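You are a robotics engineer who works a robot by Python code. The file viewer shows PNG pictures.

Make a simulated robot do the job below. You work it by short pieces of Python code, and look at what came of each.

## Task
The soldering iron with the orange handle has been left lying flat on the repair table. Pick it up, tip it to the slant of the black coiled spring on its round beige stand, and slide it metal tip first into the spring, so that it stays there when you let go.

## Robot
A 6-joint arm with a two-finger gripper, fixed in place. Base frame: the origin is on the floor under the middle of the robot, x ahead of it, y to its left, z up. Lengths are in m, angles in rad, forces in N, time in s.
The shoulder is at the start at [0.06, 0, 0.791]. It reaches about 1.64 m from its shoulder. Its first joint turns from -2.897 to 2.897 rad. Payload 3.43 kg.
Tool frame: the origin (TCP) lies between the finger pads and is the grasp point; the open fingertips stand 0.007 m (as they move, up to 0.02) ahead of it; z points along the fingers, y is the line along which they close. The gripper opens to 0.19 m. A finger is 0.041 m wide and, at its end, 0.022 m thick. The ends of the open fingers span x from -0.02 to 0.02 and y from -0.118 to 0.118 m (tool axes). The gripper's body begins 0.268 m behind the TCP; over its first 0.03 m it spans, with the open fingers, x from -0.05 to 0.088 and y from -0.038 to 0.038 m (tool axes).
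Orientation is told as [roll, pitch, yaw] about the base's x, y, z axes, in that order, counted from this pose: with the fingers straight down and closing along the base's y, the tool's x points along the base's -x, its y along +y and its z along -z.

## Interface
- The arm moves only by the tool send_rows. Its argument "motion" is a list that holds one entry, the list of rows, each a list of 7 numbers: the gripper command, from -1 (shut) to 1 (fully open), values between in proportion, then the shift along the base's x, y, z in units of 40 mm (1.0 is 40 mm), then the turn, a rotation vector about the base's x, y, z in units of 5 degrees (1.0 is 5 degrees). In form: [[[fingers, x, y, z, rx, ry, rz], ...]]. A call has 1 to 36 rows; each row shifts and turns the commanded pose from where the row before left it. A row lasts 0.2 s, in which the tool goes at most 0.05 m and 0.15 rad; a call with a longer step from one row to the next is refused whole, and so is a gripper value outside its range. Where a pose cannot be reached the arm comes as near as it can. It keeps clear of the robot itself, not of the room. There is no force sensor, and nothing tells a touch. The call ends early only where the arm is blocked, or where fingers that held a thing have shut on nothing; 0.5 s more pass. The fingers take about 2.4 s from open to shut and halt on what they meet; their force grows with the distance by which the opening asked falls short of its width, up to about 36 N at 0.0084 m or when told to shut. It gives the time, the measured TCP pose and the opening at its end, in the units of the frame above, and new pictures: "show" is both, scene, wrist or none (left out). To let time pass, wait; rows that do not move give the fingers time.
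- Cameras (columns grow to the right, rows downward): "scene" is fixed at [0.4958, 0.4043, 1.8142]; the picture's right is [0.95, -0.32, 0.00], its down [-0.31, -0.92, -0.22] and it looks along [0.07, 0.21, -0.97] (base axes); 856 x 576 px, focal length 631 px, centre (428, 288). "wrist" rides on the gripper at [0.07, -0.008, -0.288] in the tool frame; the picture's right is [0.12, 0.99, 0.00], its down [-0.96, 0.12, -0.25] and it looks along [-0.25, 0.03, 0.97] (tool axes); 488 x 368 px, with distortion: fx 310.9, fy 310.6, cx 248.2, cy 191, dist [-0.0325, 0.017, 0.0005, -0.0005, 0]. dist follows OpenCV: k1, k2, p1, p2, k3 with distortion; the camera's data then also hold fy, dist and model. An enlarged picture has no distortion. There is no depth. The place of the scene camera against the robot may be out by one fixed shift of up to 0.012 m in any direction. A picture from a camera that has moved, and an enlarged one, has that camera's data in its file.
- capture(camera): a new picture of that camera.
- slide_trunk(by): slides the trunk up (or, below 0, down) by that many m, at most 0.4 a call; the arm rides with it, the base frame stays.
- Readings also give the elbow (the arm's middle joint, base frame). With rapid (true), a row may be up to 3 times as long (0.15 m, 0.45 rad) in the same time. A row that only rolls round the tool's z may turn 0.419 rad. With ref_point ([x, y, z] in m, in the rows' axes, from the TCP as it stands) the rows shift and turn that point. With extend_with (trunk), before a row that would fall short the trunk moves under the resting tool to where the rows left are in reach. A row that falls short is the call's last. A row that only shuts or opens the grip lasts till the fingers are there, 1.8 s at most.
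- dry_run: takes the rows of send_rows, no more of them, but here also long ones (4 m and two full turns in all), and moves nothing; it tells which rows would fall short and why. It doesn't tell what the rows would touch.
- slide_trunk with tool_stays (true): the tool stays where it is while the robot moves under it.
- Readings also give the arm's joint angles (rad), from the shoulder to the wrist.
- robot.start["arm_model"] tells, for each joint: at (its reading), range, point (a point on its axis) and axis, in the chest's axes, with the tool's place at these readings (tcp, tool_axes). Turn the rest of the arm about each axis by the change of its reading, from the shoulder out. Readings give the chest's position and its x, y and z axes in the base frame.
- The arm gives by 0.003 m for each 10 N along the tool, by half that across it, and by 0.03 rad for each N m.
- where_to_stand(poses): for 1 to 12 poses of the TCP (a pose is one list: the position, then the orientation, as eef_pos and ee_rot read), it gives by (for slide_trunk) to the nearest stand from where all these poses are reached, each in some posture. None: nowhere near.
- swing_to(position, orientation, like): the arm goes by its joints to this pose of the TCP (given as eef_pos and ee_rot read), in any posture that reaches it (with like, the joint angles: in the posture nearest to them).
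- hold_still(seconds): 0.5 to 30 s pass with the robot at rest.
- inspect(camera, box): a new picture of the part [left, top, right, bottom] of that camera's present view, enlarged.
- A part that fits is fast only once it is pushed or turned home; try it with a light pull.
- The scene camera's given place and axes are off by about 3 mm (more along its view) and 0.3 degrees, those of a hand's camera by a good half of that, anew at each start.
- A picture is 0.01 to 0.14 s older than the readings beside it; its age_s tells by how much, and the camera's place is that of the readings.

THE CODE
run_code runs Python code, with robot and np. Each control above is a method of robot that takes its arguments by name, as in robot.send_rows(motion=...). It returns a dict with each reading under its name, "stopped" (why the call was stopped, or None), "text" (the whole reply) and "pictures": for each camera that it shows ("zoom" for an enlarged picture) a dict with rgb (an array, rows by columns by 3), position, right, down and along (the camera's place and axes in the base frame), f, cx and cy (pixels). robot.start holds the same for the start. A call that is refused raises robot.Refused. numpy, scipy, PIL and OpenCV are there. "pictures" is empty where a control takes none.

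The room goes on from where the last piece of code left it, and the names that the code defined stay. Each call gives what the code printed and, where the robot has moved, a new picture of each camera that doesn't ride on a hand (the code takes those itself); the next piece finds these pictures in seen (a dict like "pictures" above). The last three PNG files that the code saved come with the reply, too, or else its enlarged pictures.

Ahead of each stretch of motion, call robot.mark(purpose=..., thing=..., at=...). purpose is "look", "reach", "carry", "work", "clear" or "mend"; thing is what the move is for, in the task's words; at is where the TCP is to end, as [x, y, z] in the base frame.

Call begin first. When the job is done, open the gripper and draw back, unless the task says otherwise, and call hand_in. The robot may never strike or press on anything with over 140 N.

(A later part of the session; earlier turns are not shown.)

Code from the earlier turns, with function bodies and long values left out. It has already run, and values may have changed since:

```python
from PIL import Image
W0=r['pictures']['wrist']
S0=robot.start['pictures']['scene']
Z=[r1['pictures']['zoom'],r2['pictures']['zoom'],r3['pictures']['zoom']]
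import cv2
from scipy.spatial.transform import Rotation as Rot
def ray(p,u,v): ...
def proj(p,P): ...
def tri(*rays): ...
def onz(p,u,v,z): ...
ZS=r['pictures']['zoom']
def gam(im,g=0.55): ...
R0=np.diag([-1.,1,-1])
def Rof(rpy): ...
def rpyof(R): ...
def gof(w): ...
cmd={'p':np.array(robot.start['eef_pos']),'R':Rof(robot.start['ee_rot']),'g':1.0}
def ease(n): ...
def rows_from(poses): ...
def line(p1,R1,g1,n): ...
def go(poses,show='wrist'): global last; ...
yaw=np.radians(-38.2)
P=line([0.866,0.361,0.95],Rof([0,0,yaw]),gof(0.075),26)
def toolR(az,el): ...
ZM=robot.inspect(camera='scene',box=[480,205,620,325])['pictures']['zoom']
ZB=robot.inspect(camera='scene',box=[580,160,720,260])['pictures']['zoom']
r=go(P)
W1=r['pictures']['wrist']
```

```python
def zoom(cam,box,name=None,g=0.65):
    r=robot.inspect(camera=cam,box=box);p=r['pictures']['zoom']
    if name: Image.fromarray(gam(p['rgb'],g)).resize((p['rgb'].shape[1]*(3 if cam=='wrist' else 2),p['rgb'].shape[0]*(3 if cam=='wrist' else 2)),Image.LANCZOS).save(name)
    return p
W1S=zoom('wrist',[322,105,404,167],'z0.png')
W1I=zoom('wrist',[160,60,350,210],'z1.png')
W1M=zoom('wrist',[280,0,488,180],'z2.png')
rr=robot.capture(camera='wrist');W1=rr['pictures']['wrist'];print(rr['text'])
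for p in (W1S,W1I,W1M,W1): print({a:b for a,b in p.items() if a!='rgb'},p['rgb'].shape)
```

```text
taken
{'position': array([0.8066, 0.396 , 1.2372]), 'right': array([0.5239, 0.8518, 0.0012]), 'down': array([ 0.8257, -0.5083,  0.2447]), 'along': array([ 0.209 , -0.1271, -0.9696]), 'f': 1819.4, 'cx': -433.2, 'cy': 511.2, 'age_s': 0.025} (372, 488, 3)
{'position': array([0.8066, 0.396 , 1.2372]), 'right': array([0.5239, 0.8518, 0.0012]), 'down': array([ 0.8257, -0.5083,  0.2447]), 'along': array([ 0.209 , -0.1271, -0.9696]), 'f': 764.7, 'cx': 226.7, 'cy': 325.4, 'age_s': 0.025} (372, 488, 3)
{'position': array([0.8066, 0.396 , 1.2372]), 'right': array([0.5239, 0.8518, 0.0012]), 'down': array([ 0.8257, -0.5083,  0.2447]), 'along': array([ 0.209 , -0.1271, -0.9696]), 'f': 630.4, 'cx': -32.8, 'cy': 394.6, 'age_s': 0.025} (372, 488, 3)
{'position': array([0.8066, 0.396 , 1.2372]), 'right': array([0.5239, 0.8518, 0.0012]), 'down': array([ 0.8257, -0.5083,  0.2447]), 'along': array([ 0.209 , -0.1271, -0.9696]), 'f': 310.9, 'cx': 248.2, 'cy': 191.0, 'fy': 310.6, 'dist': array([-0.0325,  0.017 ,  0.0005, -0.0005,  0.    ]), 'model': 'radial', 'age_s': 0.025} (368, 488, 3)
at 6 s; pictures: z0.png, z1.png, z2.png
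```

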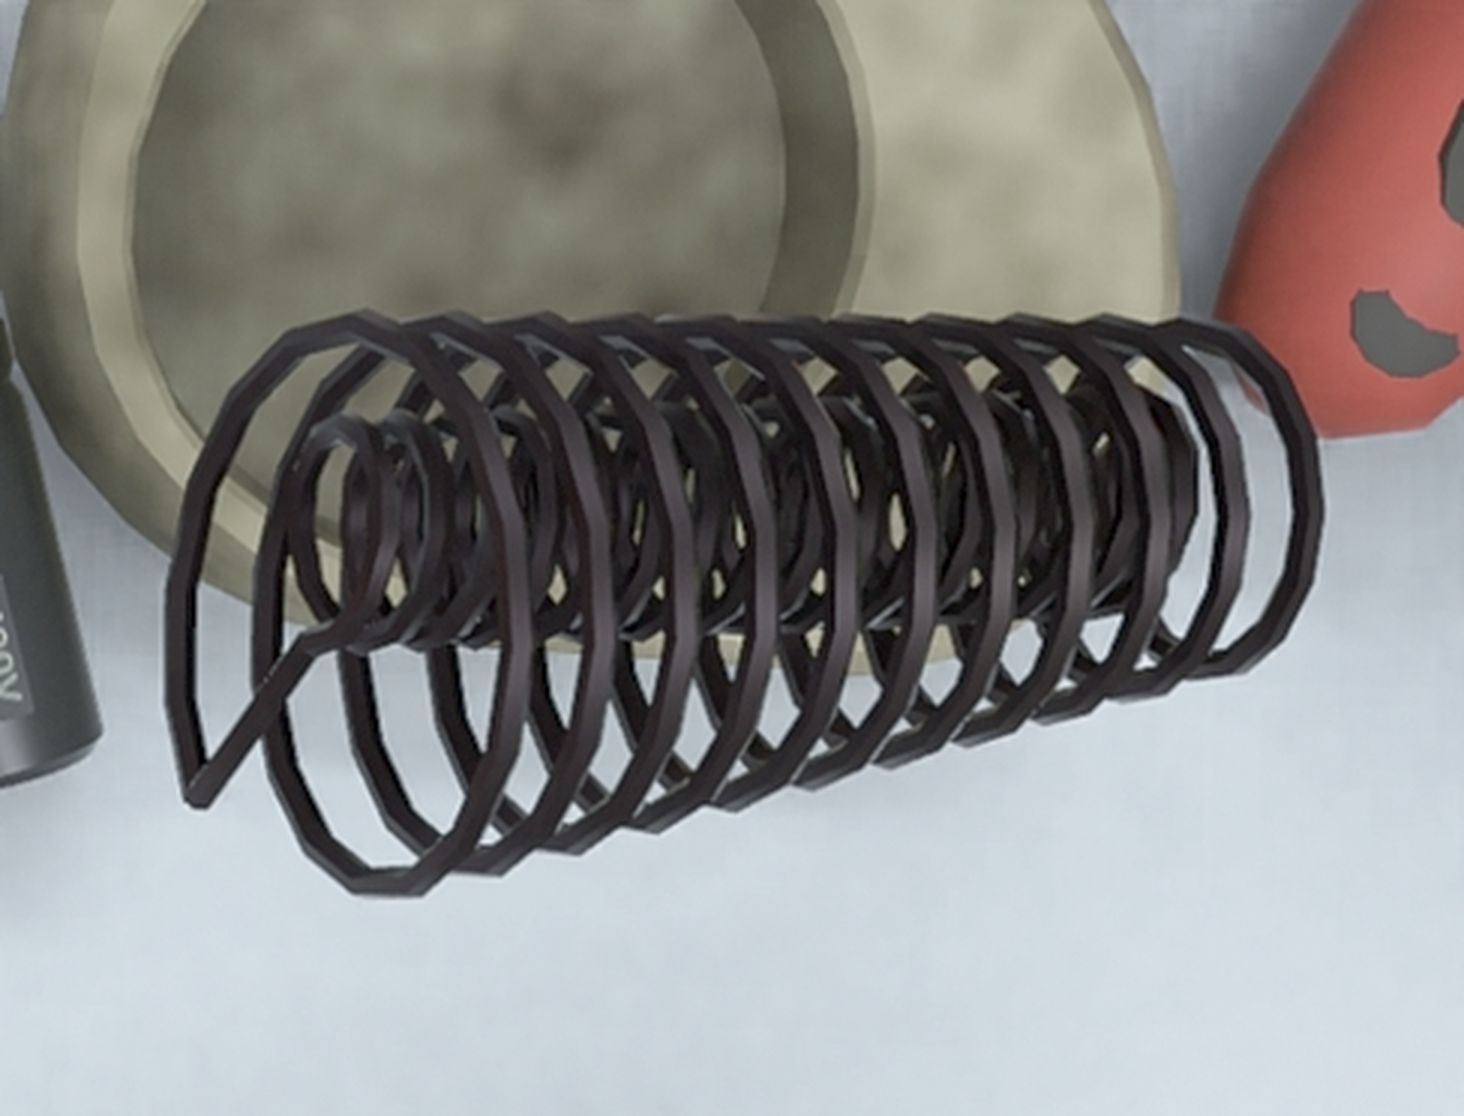

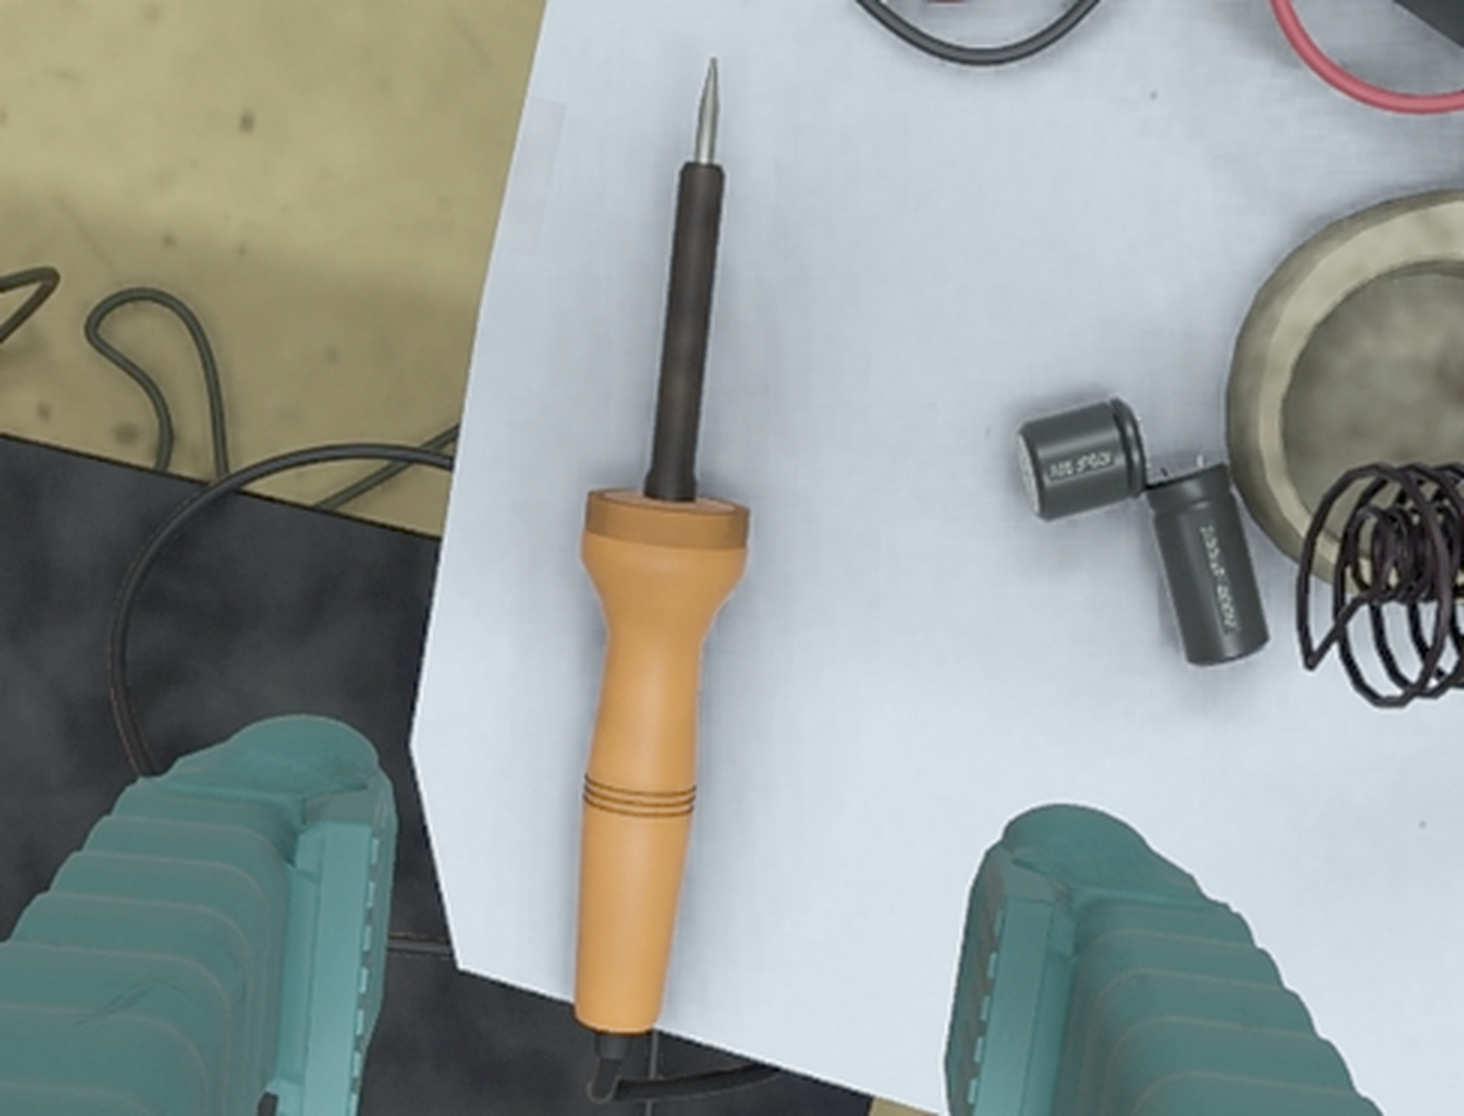

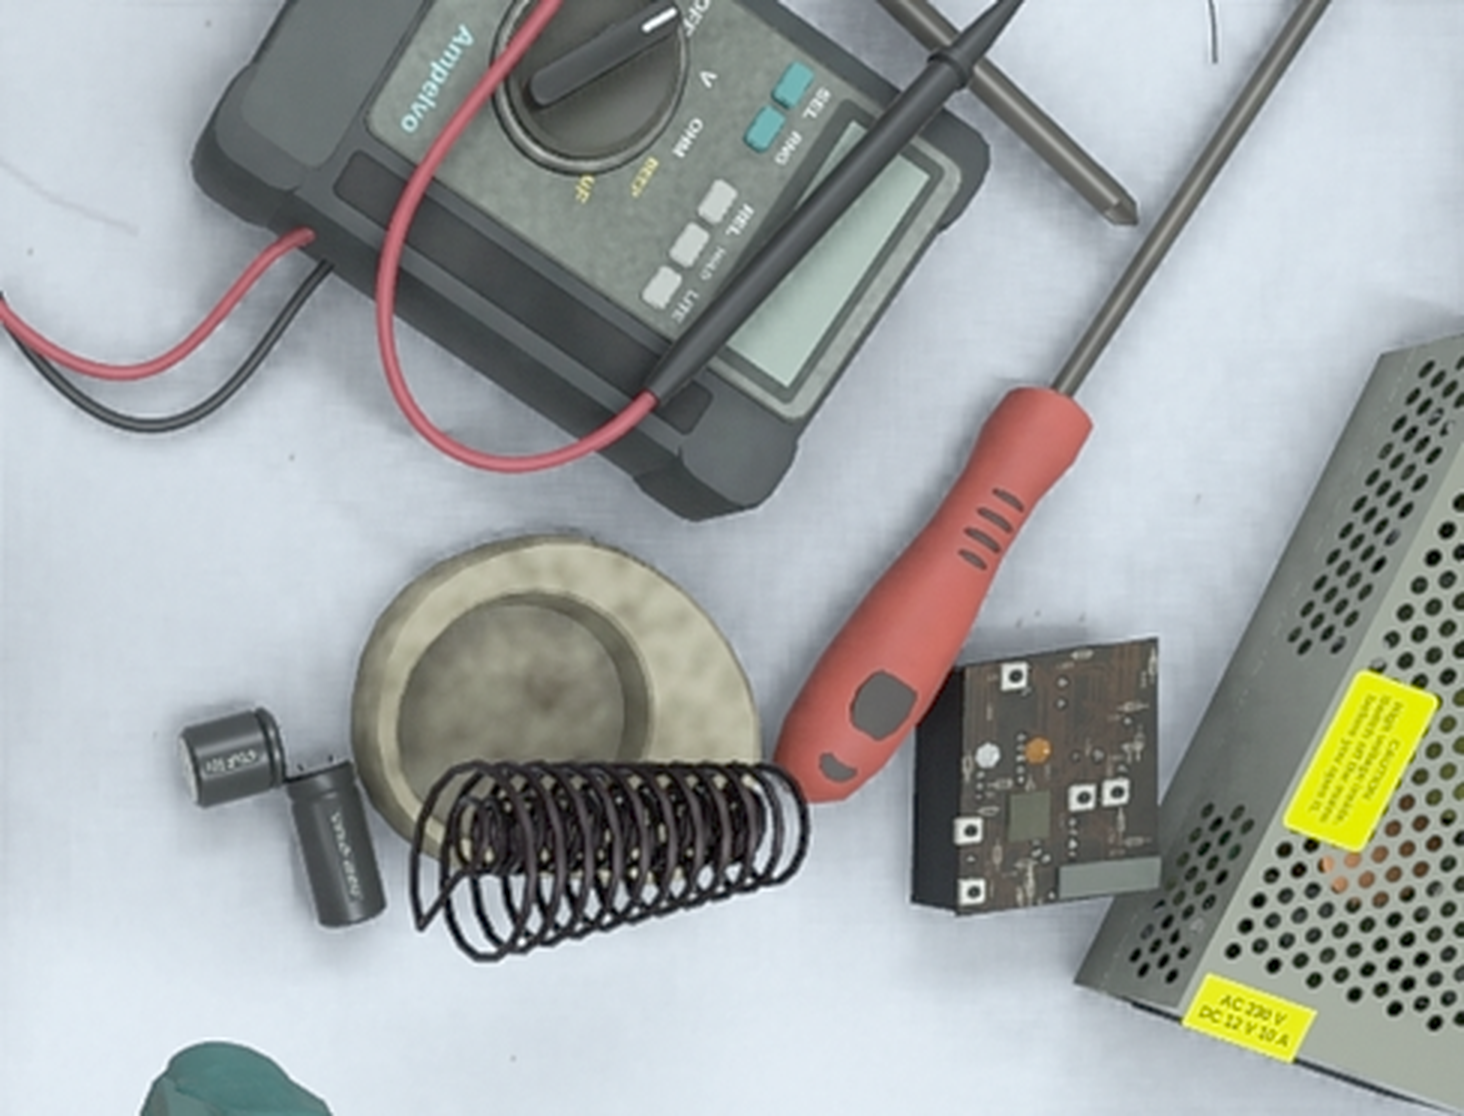

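```python
def px(u,v,s): return ((u+0.5)/s-0.5,(v+0.5)/s-0.5)
obs={
'tip':[(W1I,714,57,3),(Z[2],34,145,1)],
'shoulder':[(W1I,703,166,3),(Z[2],103,170,1)],
'c1':[(W1I,411,745,3),(Z[2],457,494,1)],
'c2':[(W1I,458,967,3),(Z[2],642,502,1)],
'sp1':[(W1I,1154,95,3),(Z[0],143,328,1)],
'sp2':[(W1I,1422,824,3),(ZS,1214,824,2)],
'k1':[(W1S,197,797,3),(ZS,960,1042,2)],
'k2':[(W1S,308,642,3),(ZS,876,936,2)],
'lowtop':[(W1S,1310,510,3),(ZS,850,120,2)],
'mouthtop':[(W1S,515,600,3),(ZS,880,778,2)],
'lite':[(W1M,662,288,3),(Z[1],76,116,1)],
'rel':[(W1M,718,201,3),(Z[1],24,71,1)],
}
for k,o in obs.items():
    print(k,tri(*[ray(p,u/s,v/s) for p,u,v,s in o]))
Image.fromarray(gam(ZB['rgb'],0.7)).resize((1712,1152),Image.LANCZOS).save('z0.png')
Image.fromarray(gam(ZM['rgb'],0.7)).resize((1712,1152),Image.LANCZOS).save('z1.png')
SG1=zoom('scene',[650,290,810,430],'z2.png')
```

```text
tip (array([0.7573, 0.4398, 0.7708]), [np.float64(0.0048666331171475), np.float64(0.00486663311714748)])
shoulder (array([0.7728, 0.4277, 0.7705]), [np.float64(0.004764895913801498), np.float64(0.004764895913801496)])
c1 (array([0.8354, 0.3172, 0.7631]), [np.float64(0.005242242698250256), np.float64(0.005242242698250233)])
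c2 (array([0.8779, 0.3014, 0.7744]), [np.float64(0.004840572722262125), np.float64(0.004840572722262193)])
sp1 (array([0.7914, 0.5249, 0.572 ]), [np.float64(0.02778001401689922), np.float64(0.027780014016899193)])
sp2 (array([0.9846, 0.4971, 0.7016]), [np.float64(0.0028189770508967294), np.float64(0.00281897705089665)])
k1 (array([0.9163, 0.4774, 0.7897]), [np.float64(0.003673304795341312), np.float64(0.0036733047953412955)])
k2 (array([0.9064, 0.4875, 0.8056]), [np.float64(0.0035579069670322407), np.float64(0.003557906967032197)])
lowtop (array([0.9415, 0.5619, 0.7902]), [np.float64(0.0008279817642045613), np.float64(0.0008279817642048938)])
mouthtop (array([0.9107, 0.5009, 0.8102]), [np.float64(0.0027743922121083175), np.float64(0.002774392212108406)])
lite (array([0.8208, 0.5942, 0.7725]), [np.float64(0.0032722552556214493), np.float64(0.0032722552556212134)])
rel (array([0.811 , 0.6121, 0.7735]), [np.float64(0.002998426854281608), np.float64(0.0029984268542816122)])
at 6 s; pictures: z0.png, z1.png, z2.png
```

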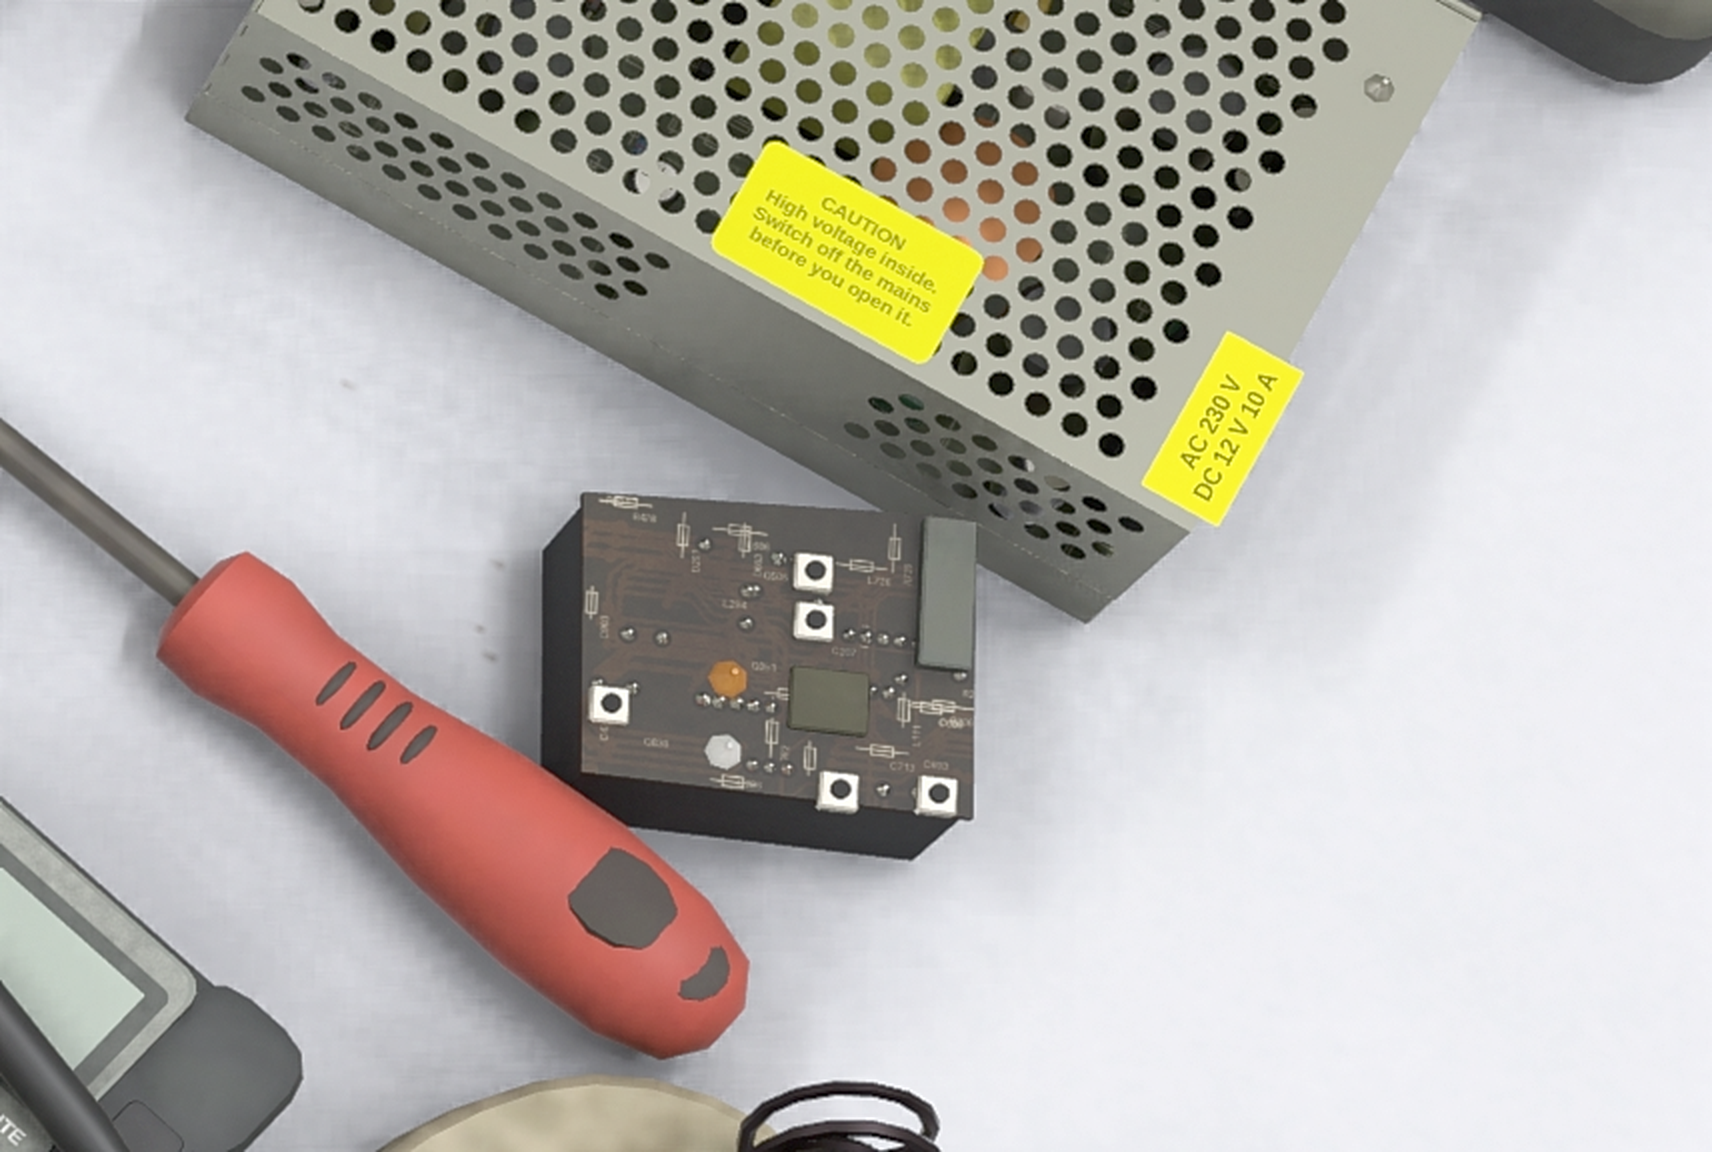

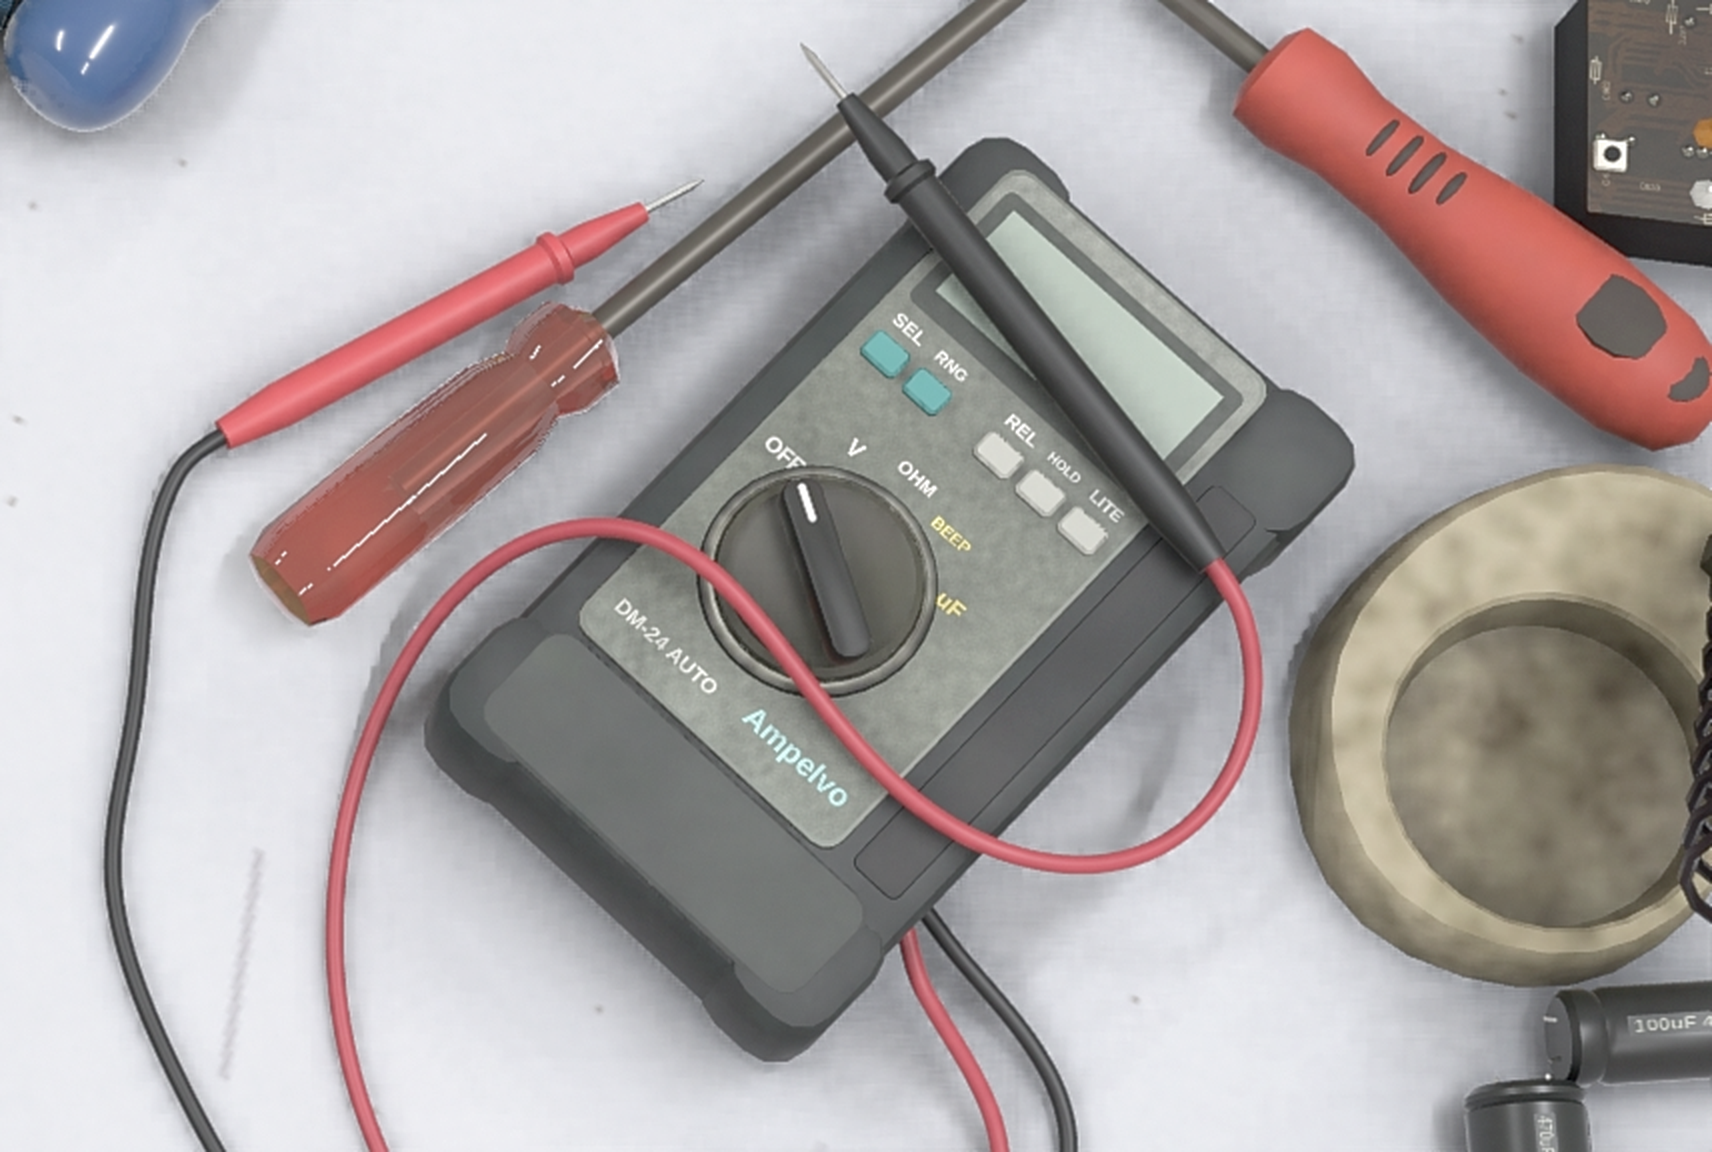

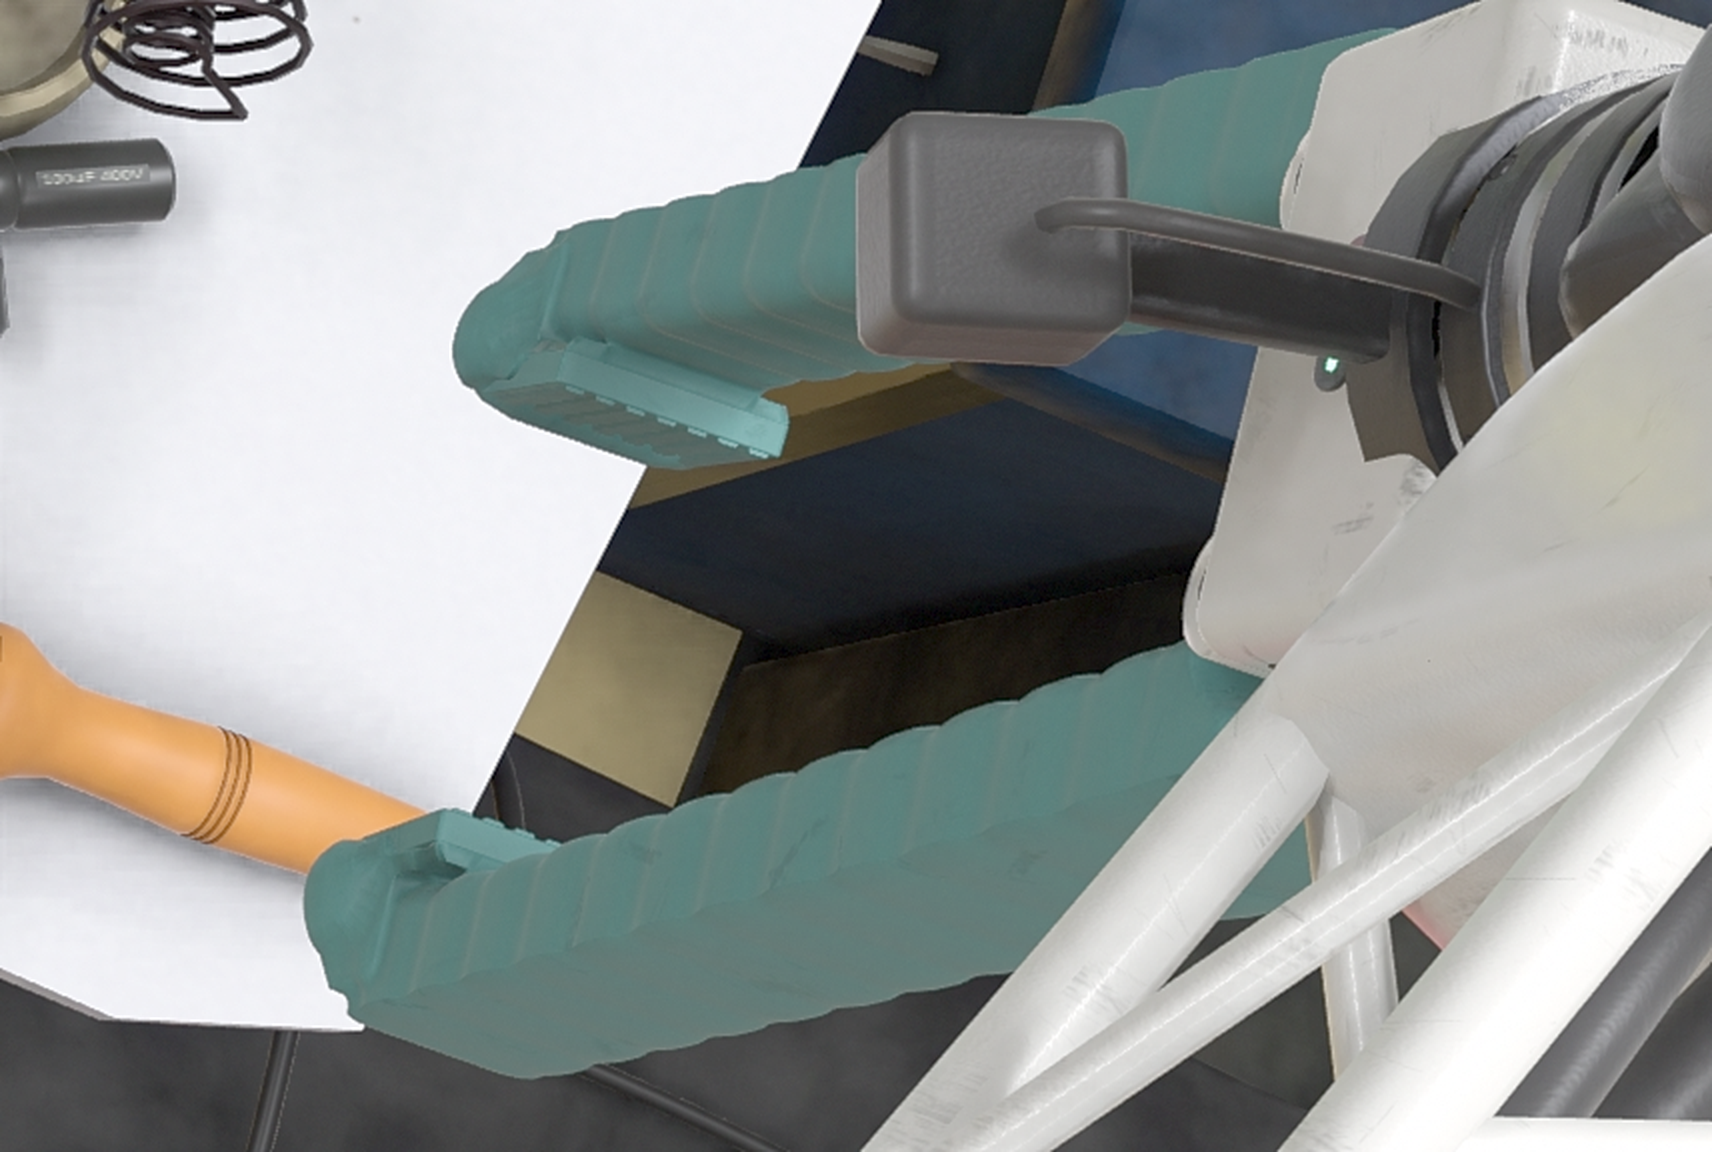

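```python
import time
def tiles(cam,x0,y0,x1,y1,w,h):
    out=[]
    nx=max(1,int(np.ceil((x1-x0-w)/(w*0.88)))+1);ny=max(1,int(np.ceil((y1-y0-h)/(h*0.88)))+1)
    for y in np.linspace(y0,y1-h,ny):
        for x in np.linspace(x0,x1-w,nx):
            out.append(robot.inspect(camera=cam,box=[int(x),int(y),int(x)+w,int(y)+h])['pictures']['zoom'])
    return out
t0=time.time()
TS=tiles('scene',220,0,780,360,200,135)
T1=tiles('wrist',220,0,488,220,108,82)
print(len(TS),len(T1),time.time()-t0)
pose1=(np.array(last['eef_pos']),Rof(last['ee_rot']))
for z in (0.76,0.77):
    print([onz(W1I,u/3,v/3,z) for u,v in [(714,57),(668,502),(640,797),(615,1030)]])
```

```text
12 9 17.747321844100952
[array([0.7556, 0.4358, 0.76  ]), array([0.8232, 0.3836, 0.76  ]), array([0.8719, 0.3466, 0.76  ]), array([0.9123, 0.3152, 0.76  ])]
[array([0.7567, 0.435 , 0.77  ]), array([0.8229, 0.3839, 0.77  ]), array([0.8706, 0.3477, 0.77  ]), array([0.9101, 0.3169, 0.77  ])]
at 6 s; pictures: 040_zoom.png, 041_zoom.png, 042_zoom.png
```

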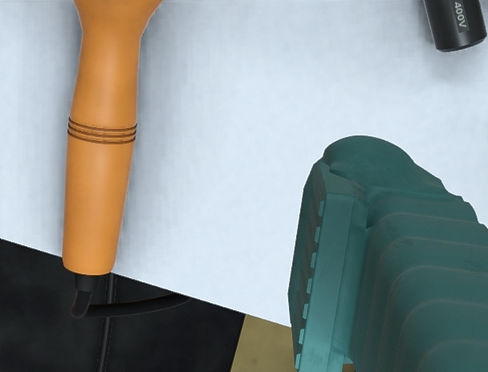

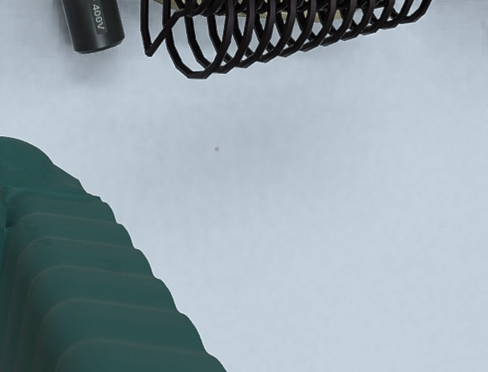

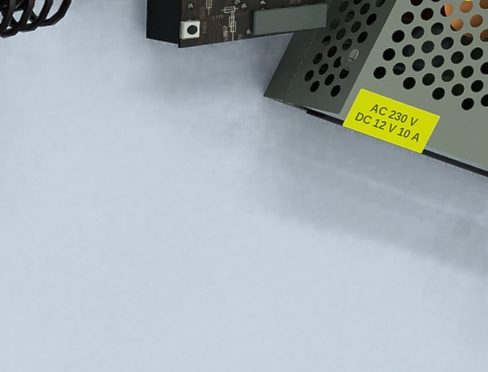

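```python
robot.mark(purpose='reach',thing='soldering iron with the orange handle',at=[0.866,0.351,0.775])
yaw=np.radians(-37.6)
r=go(line([0.866,0.351,0.84],Rof([0,0,yaw]),gof(0.065),8))
pose2=(np.array(last['eef_pos']),Rof(last['ee_rot']))
W2=robot.capture(camera='wrist')['pictures']['wrist']
T2=tiles('wrist',190,0,488,220,108,82)
Image.fromarray(W2['rgb']).resize((1464,1104),Image.LANCZOS).save('w0.png')
W2I=zoom('wrist',[150,50,370,240],'z1.png')
```

```text
t: 7.9
eef_pos: [0.866, 0.3508, 0.8393]
ee_rot: [-0.001, -0.004, -0.663]
opening: 0.0646
joint angles: [-0.412, 0.501, 0.0, 1.424, -0.003, 1.215, 1.077]
elbow: [0.4102, 0.1508, 1.3869]
joints allow a turn about the tool's z of: [1.92, -4.014]
trunk travel left (down, up): [-0.166, 0.074]
chest position: [0.0003, 0.0007, 0.7904]
chest axes: [[1.0, 0.0, -0.0001], [0.0, 1.0, -0.0002], [0.0001, 0.0002, 1.0]]
cmd [0.866 0.351 0.84 ] [ 0.      0.     -0.6562]
at 8 s; pictures: scene, w0.png, z1.png
```

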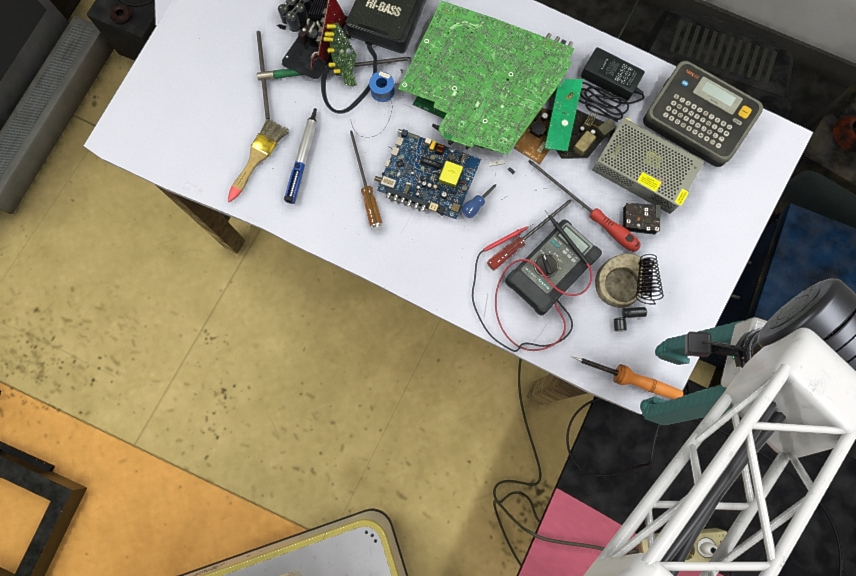

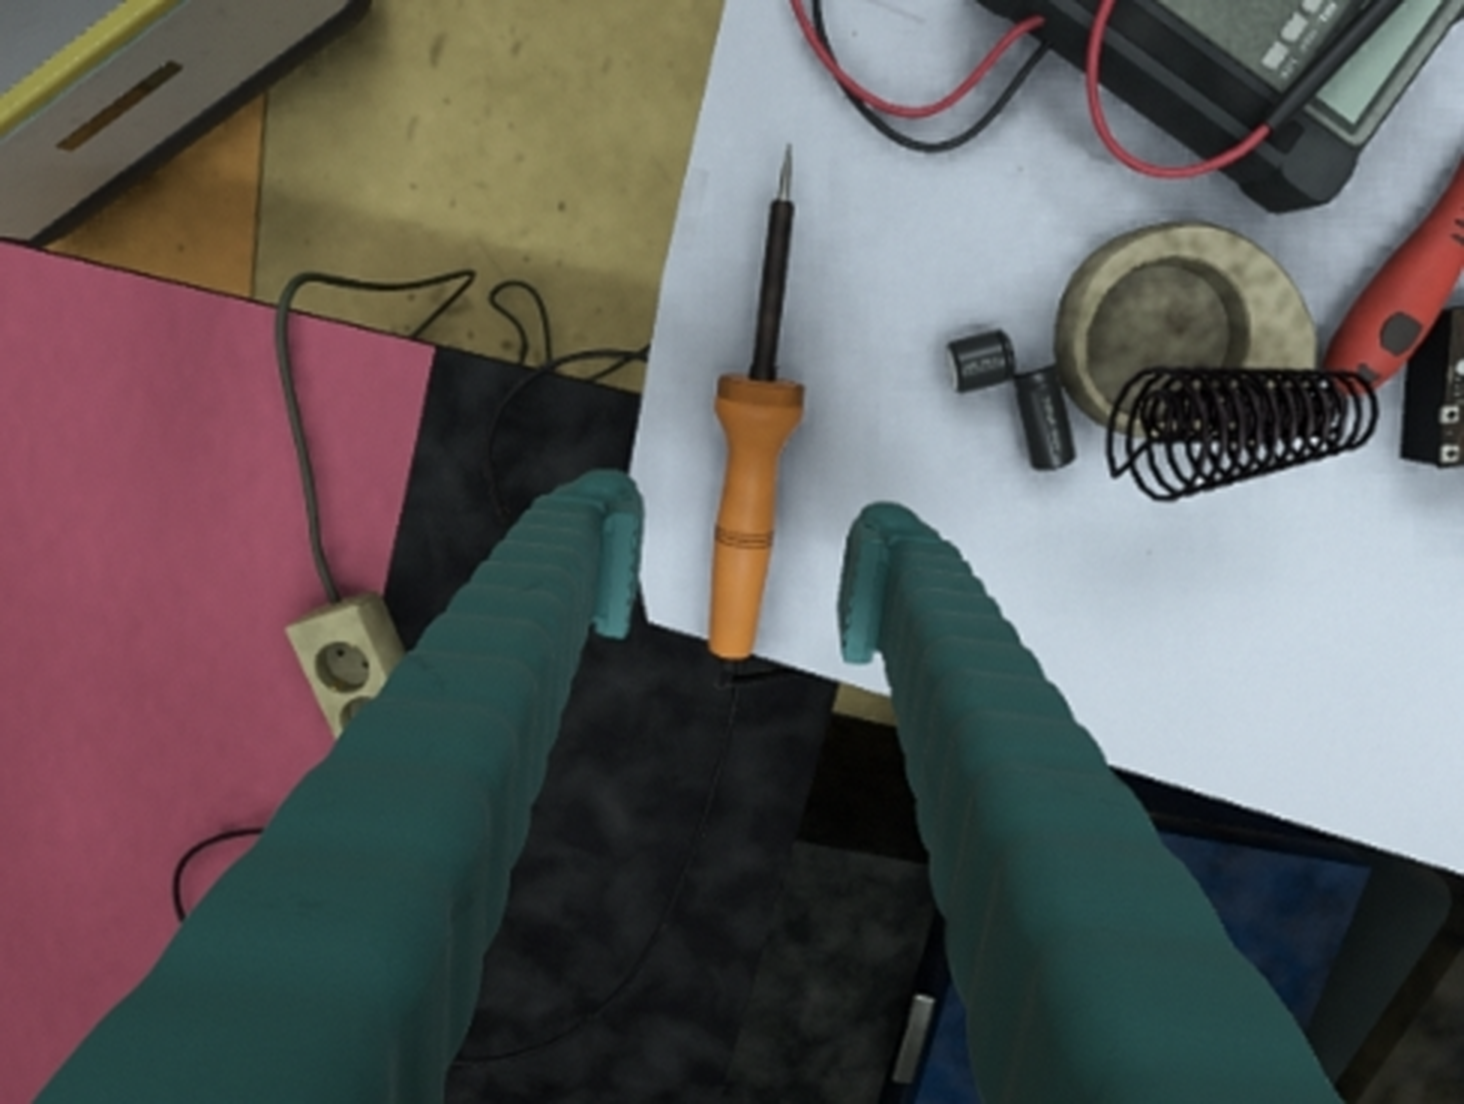

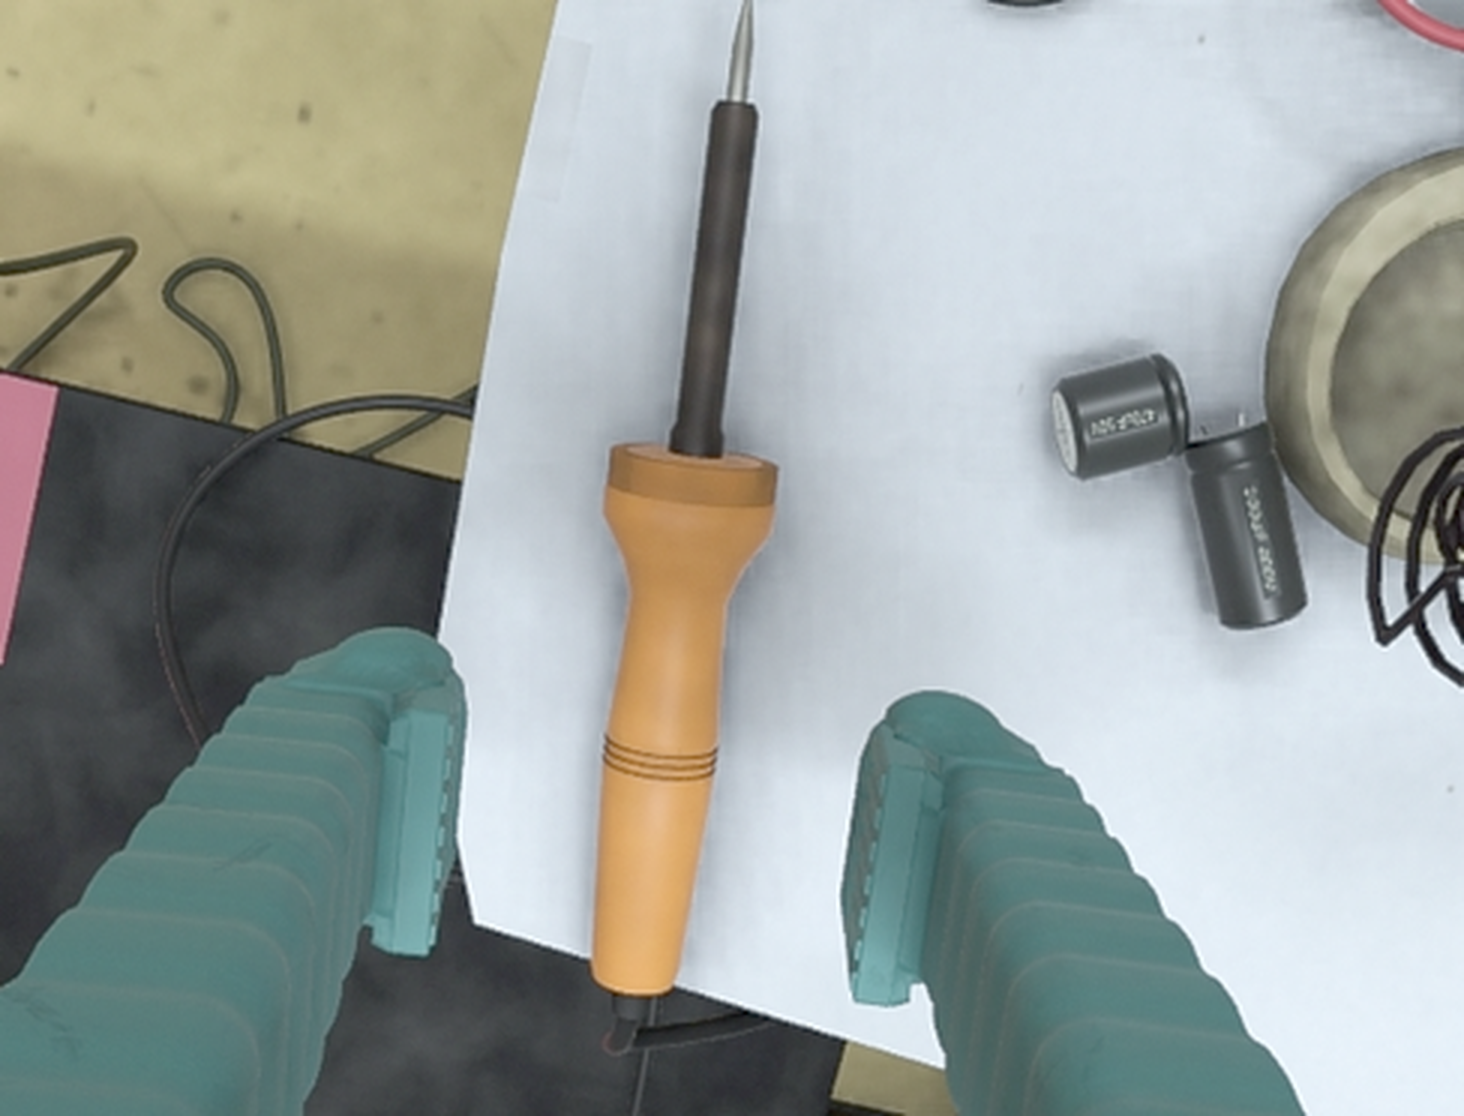

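```python
W2S=zoom('wrist',[364,105,466,182],'z0.png')
W2T=zoom('wrist',[200,40,330,138],'z1.png')
SG2=zoom('scene',[620,320,770,435],'z2.png')
sift=cv2.SIFT_create(contrastThreshold=0.02)
def feats(pics):
    xy=[];D=[];sz=[]
    for p in pics:
        g=cv2.cvtColor(gam(p['rgb'],0.75),cv2.COLOR_RGB2GRAY)
        k,d=sift.detectAndCompute(g,None)
        if not k: continue
        uv=np.array([a.pt for a in k])+0.25
        if p.get('dist') is not None:
            K=np.array([[p['f'],0,p['cx']],[0,p['fy'],p['cy']],[0,0,1]])
            n=cv2.undistortPoints(uv[:,None],K,np.array(p['dist']))[:,0]
        else: n=(uv-[p['cx'],p['cy']])/p['f']
        xy.append(n);d=np.sqrt(d/(d.sum(1,keepdims=True)+1e-6));D.append(d);sz.append(np.array([max(a.size,3) for a in k])/p['f'])
    return np.vstack(xy),np.vstack(D).astype(np.float32),np.concatenate(sz)
def camRT(p):
    M=np.array([p['right'],p['down'],p['along']]).T;u,s,vt=np.linalg.svd(M);return u@vt,np.array(p['position'],float)
F={'S':feats(TS+[S0,ZM,ZB]),'W0':feats([W0]),'W1':feats(T1+[W1,W1I,W1M]),'W2':feats(T2+[W2,W2I])}
C={'S':camRT(S0),'W0':camRT(W0),'W1':camRT(W1),'W2':camRT(W2)}
def dirs(R,xy):
    d=np.c_[xy,np.ones(len(xy))]@R.T;return d/np.linalg.norm(d,axis=1,keepdims=True)
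def match(a,b,C,tol=0.02,ratio=0.75):
    xa,Da,sa=F[a];xb,Db,sb=F[b]
    m=cv2.BFMatcher().knnMatch(Da,Db,k=6);out=[]
    for mm in m:
        i,j=mm[0].queryIdx,mm[0].trainIdx
        oth=[x for x in mm[1:] if np.linalg.norm(xb[x.trainIdx]-xb[j])>0.003]
        if oth and mm[0].distance>ratio*oth[0].distance: continue
        X,e=tri((C[a][1],dirs(C[a][0],xa[[i]])[0]),(C[b][1],dirs(C[b][0],xb[[j]])[0]))
        if e[0]*2<tol and -0.15<X[2]<0.92 and sa[i]<0.03 and sb[j]<0.03: out.append((a,b,xa[i],xb[j],sa[i],sb[j],X))
    return out
M=[]
for a,b in [('W0','S'),('W1','S'),('W2','S'),('W2','W1'),('W0','W1'),('W0','W2')]:
    m=match(a,b,C);print(a,b,len(m));M+=m
```

```text
W0 S 50
W1 S 669
W2 S 176
W2 W1 654
W0 W1 3
W0 W2 2
at 8 s; pictures: z0.png, z1.png, z2.png
```

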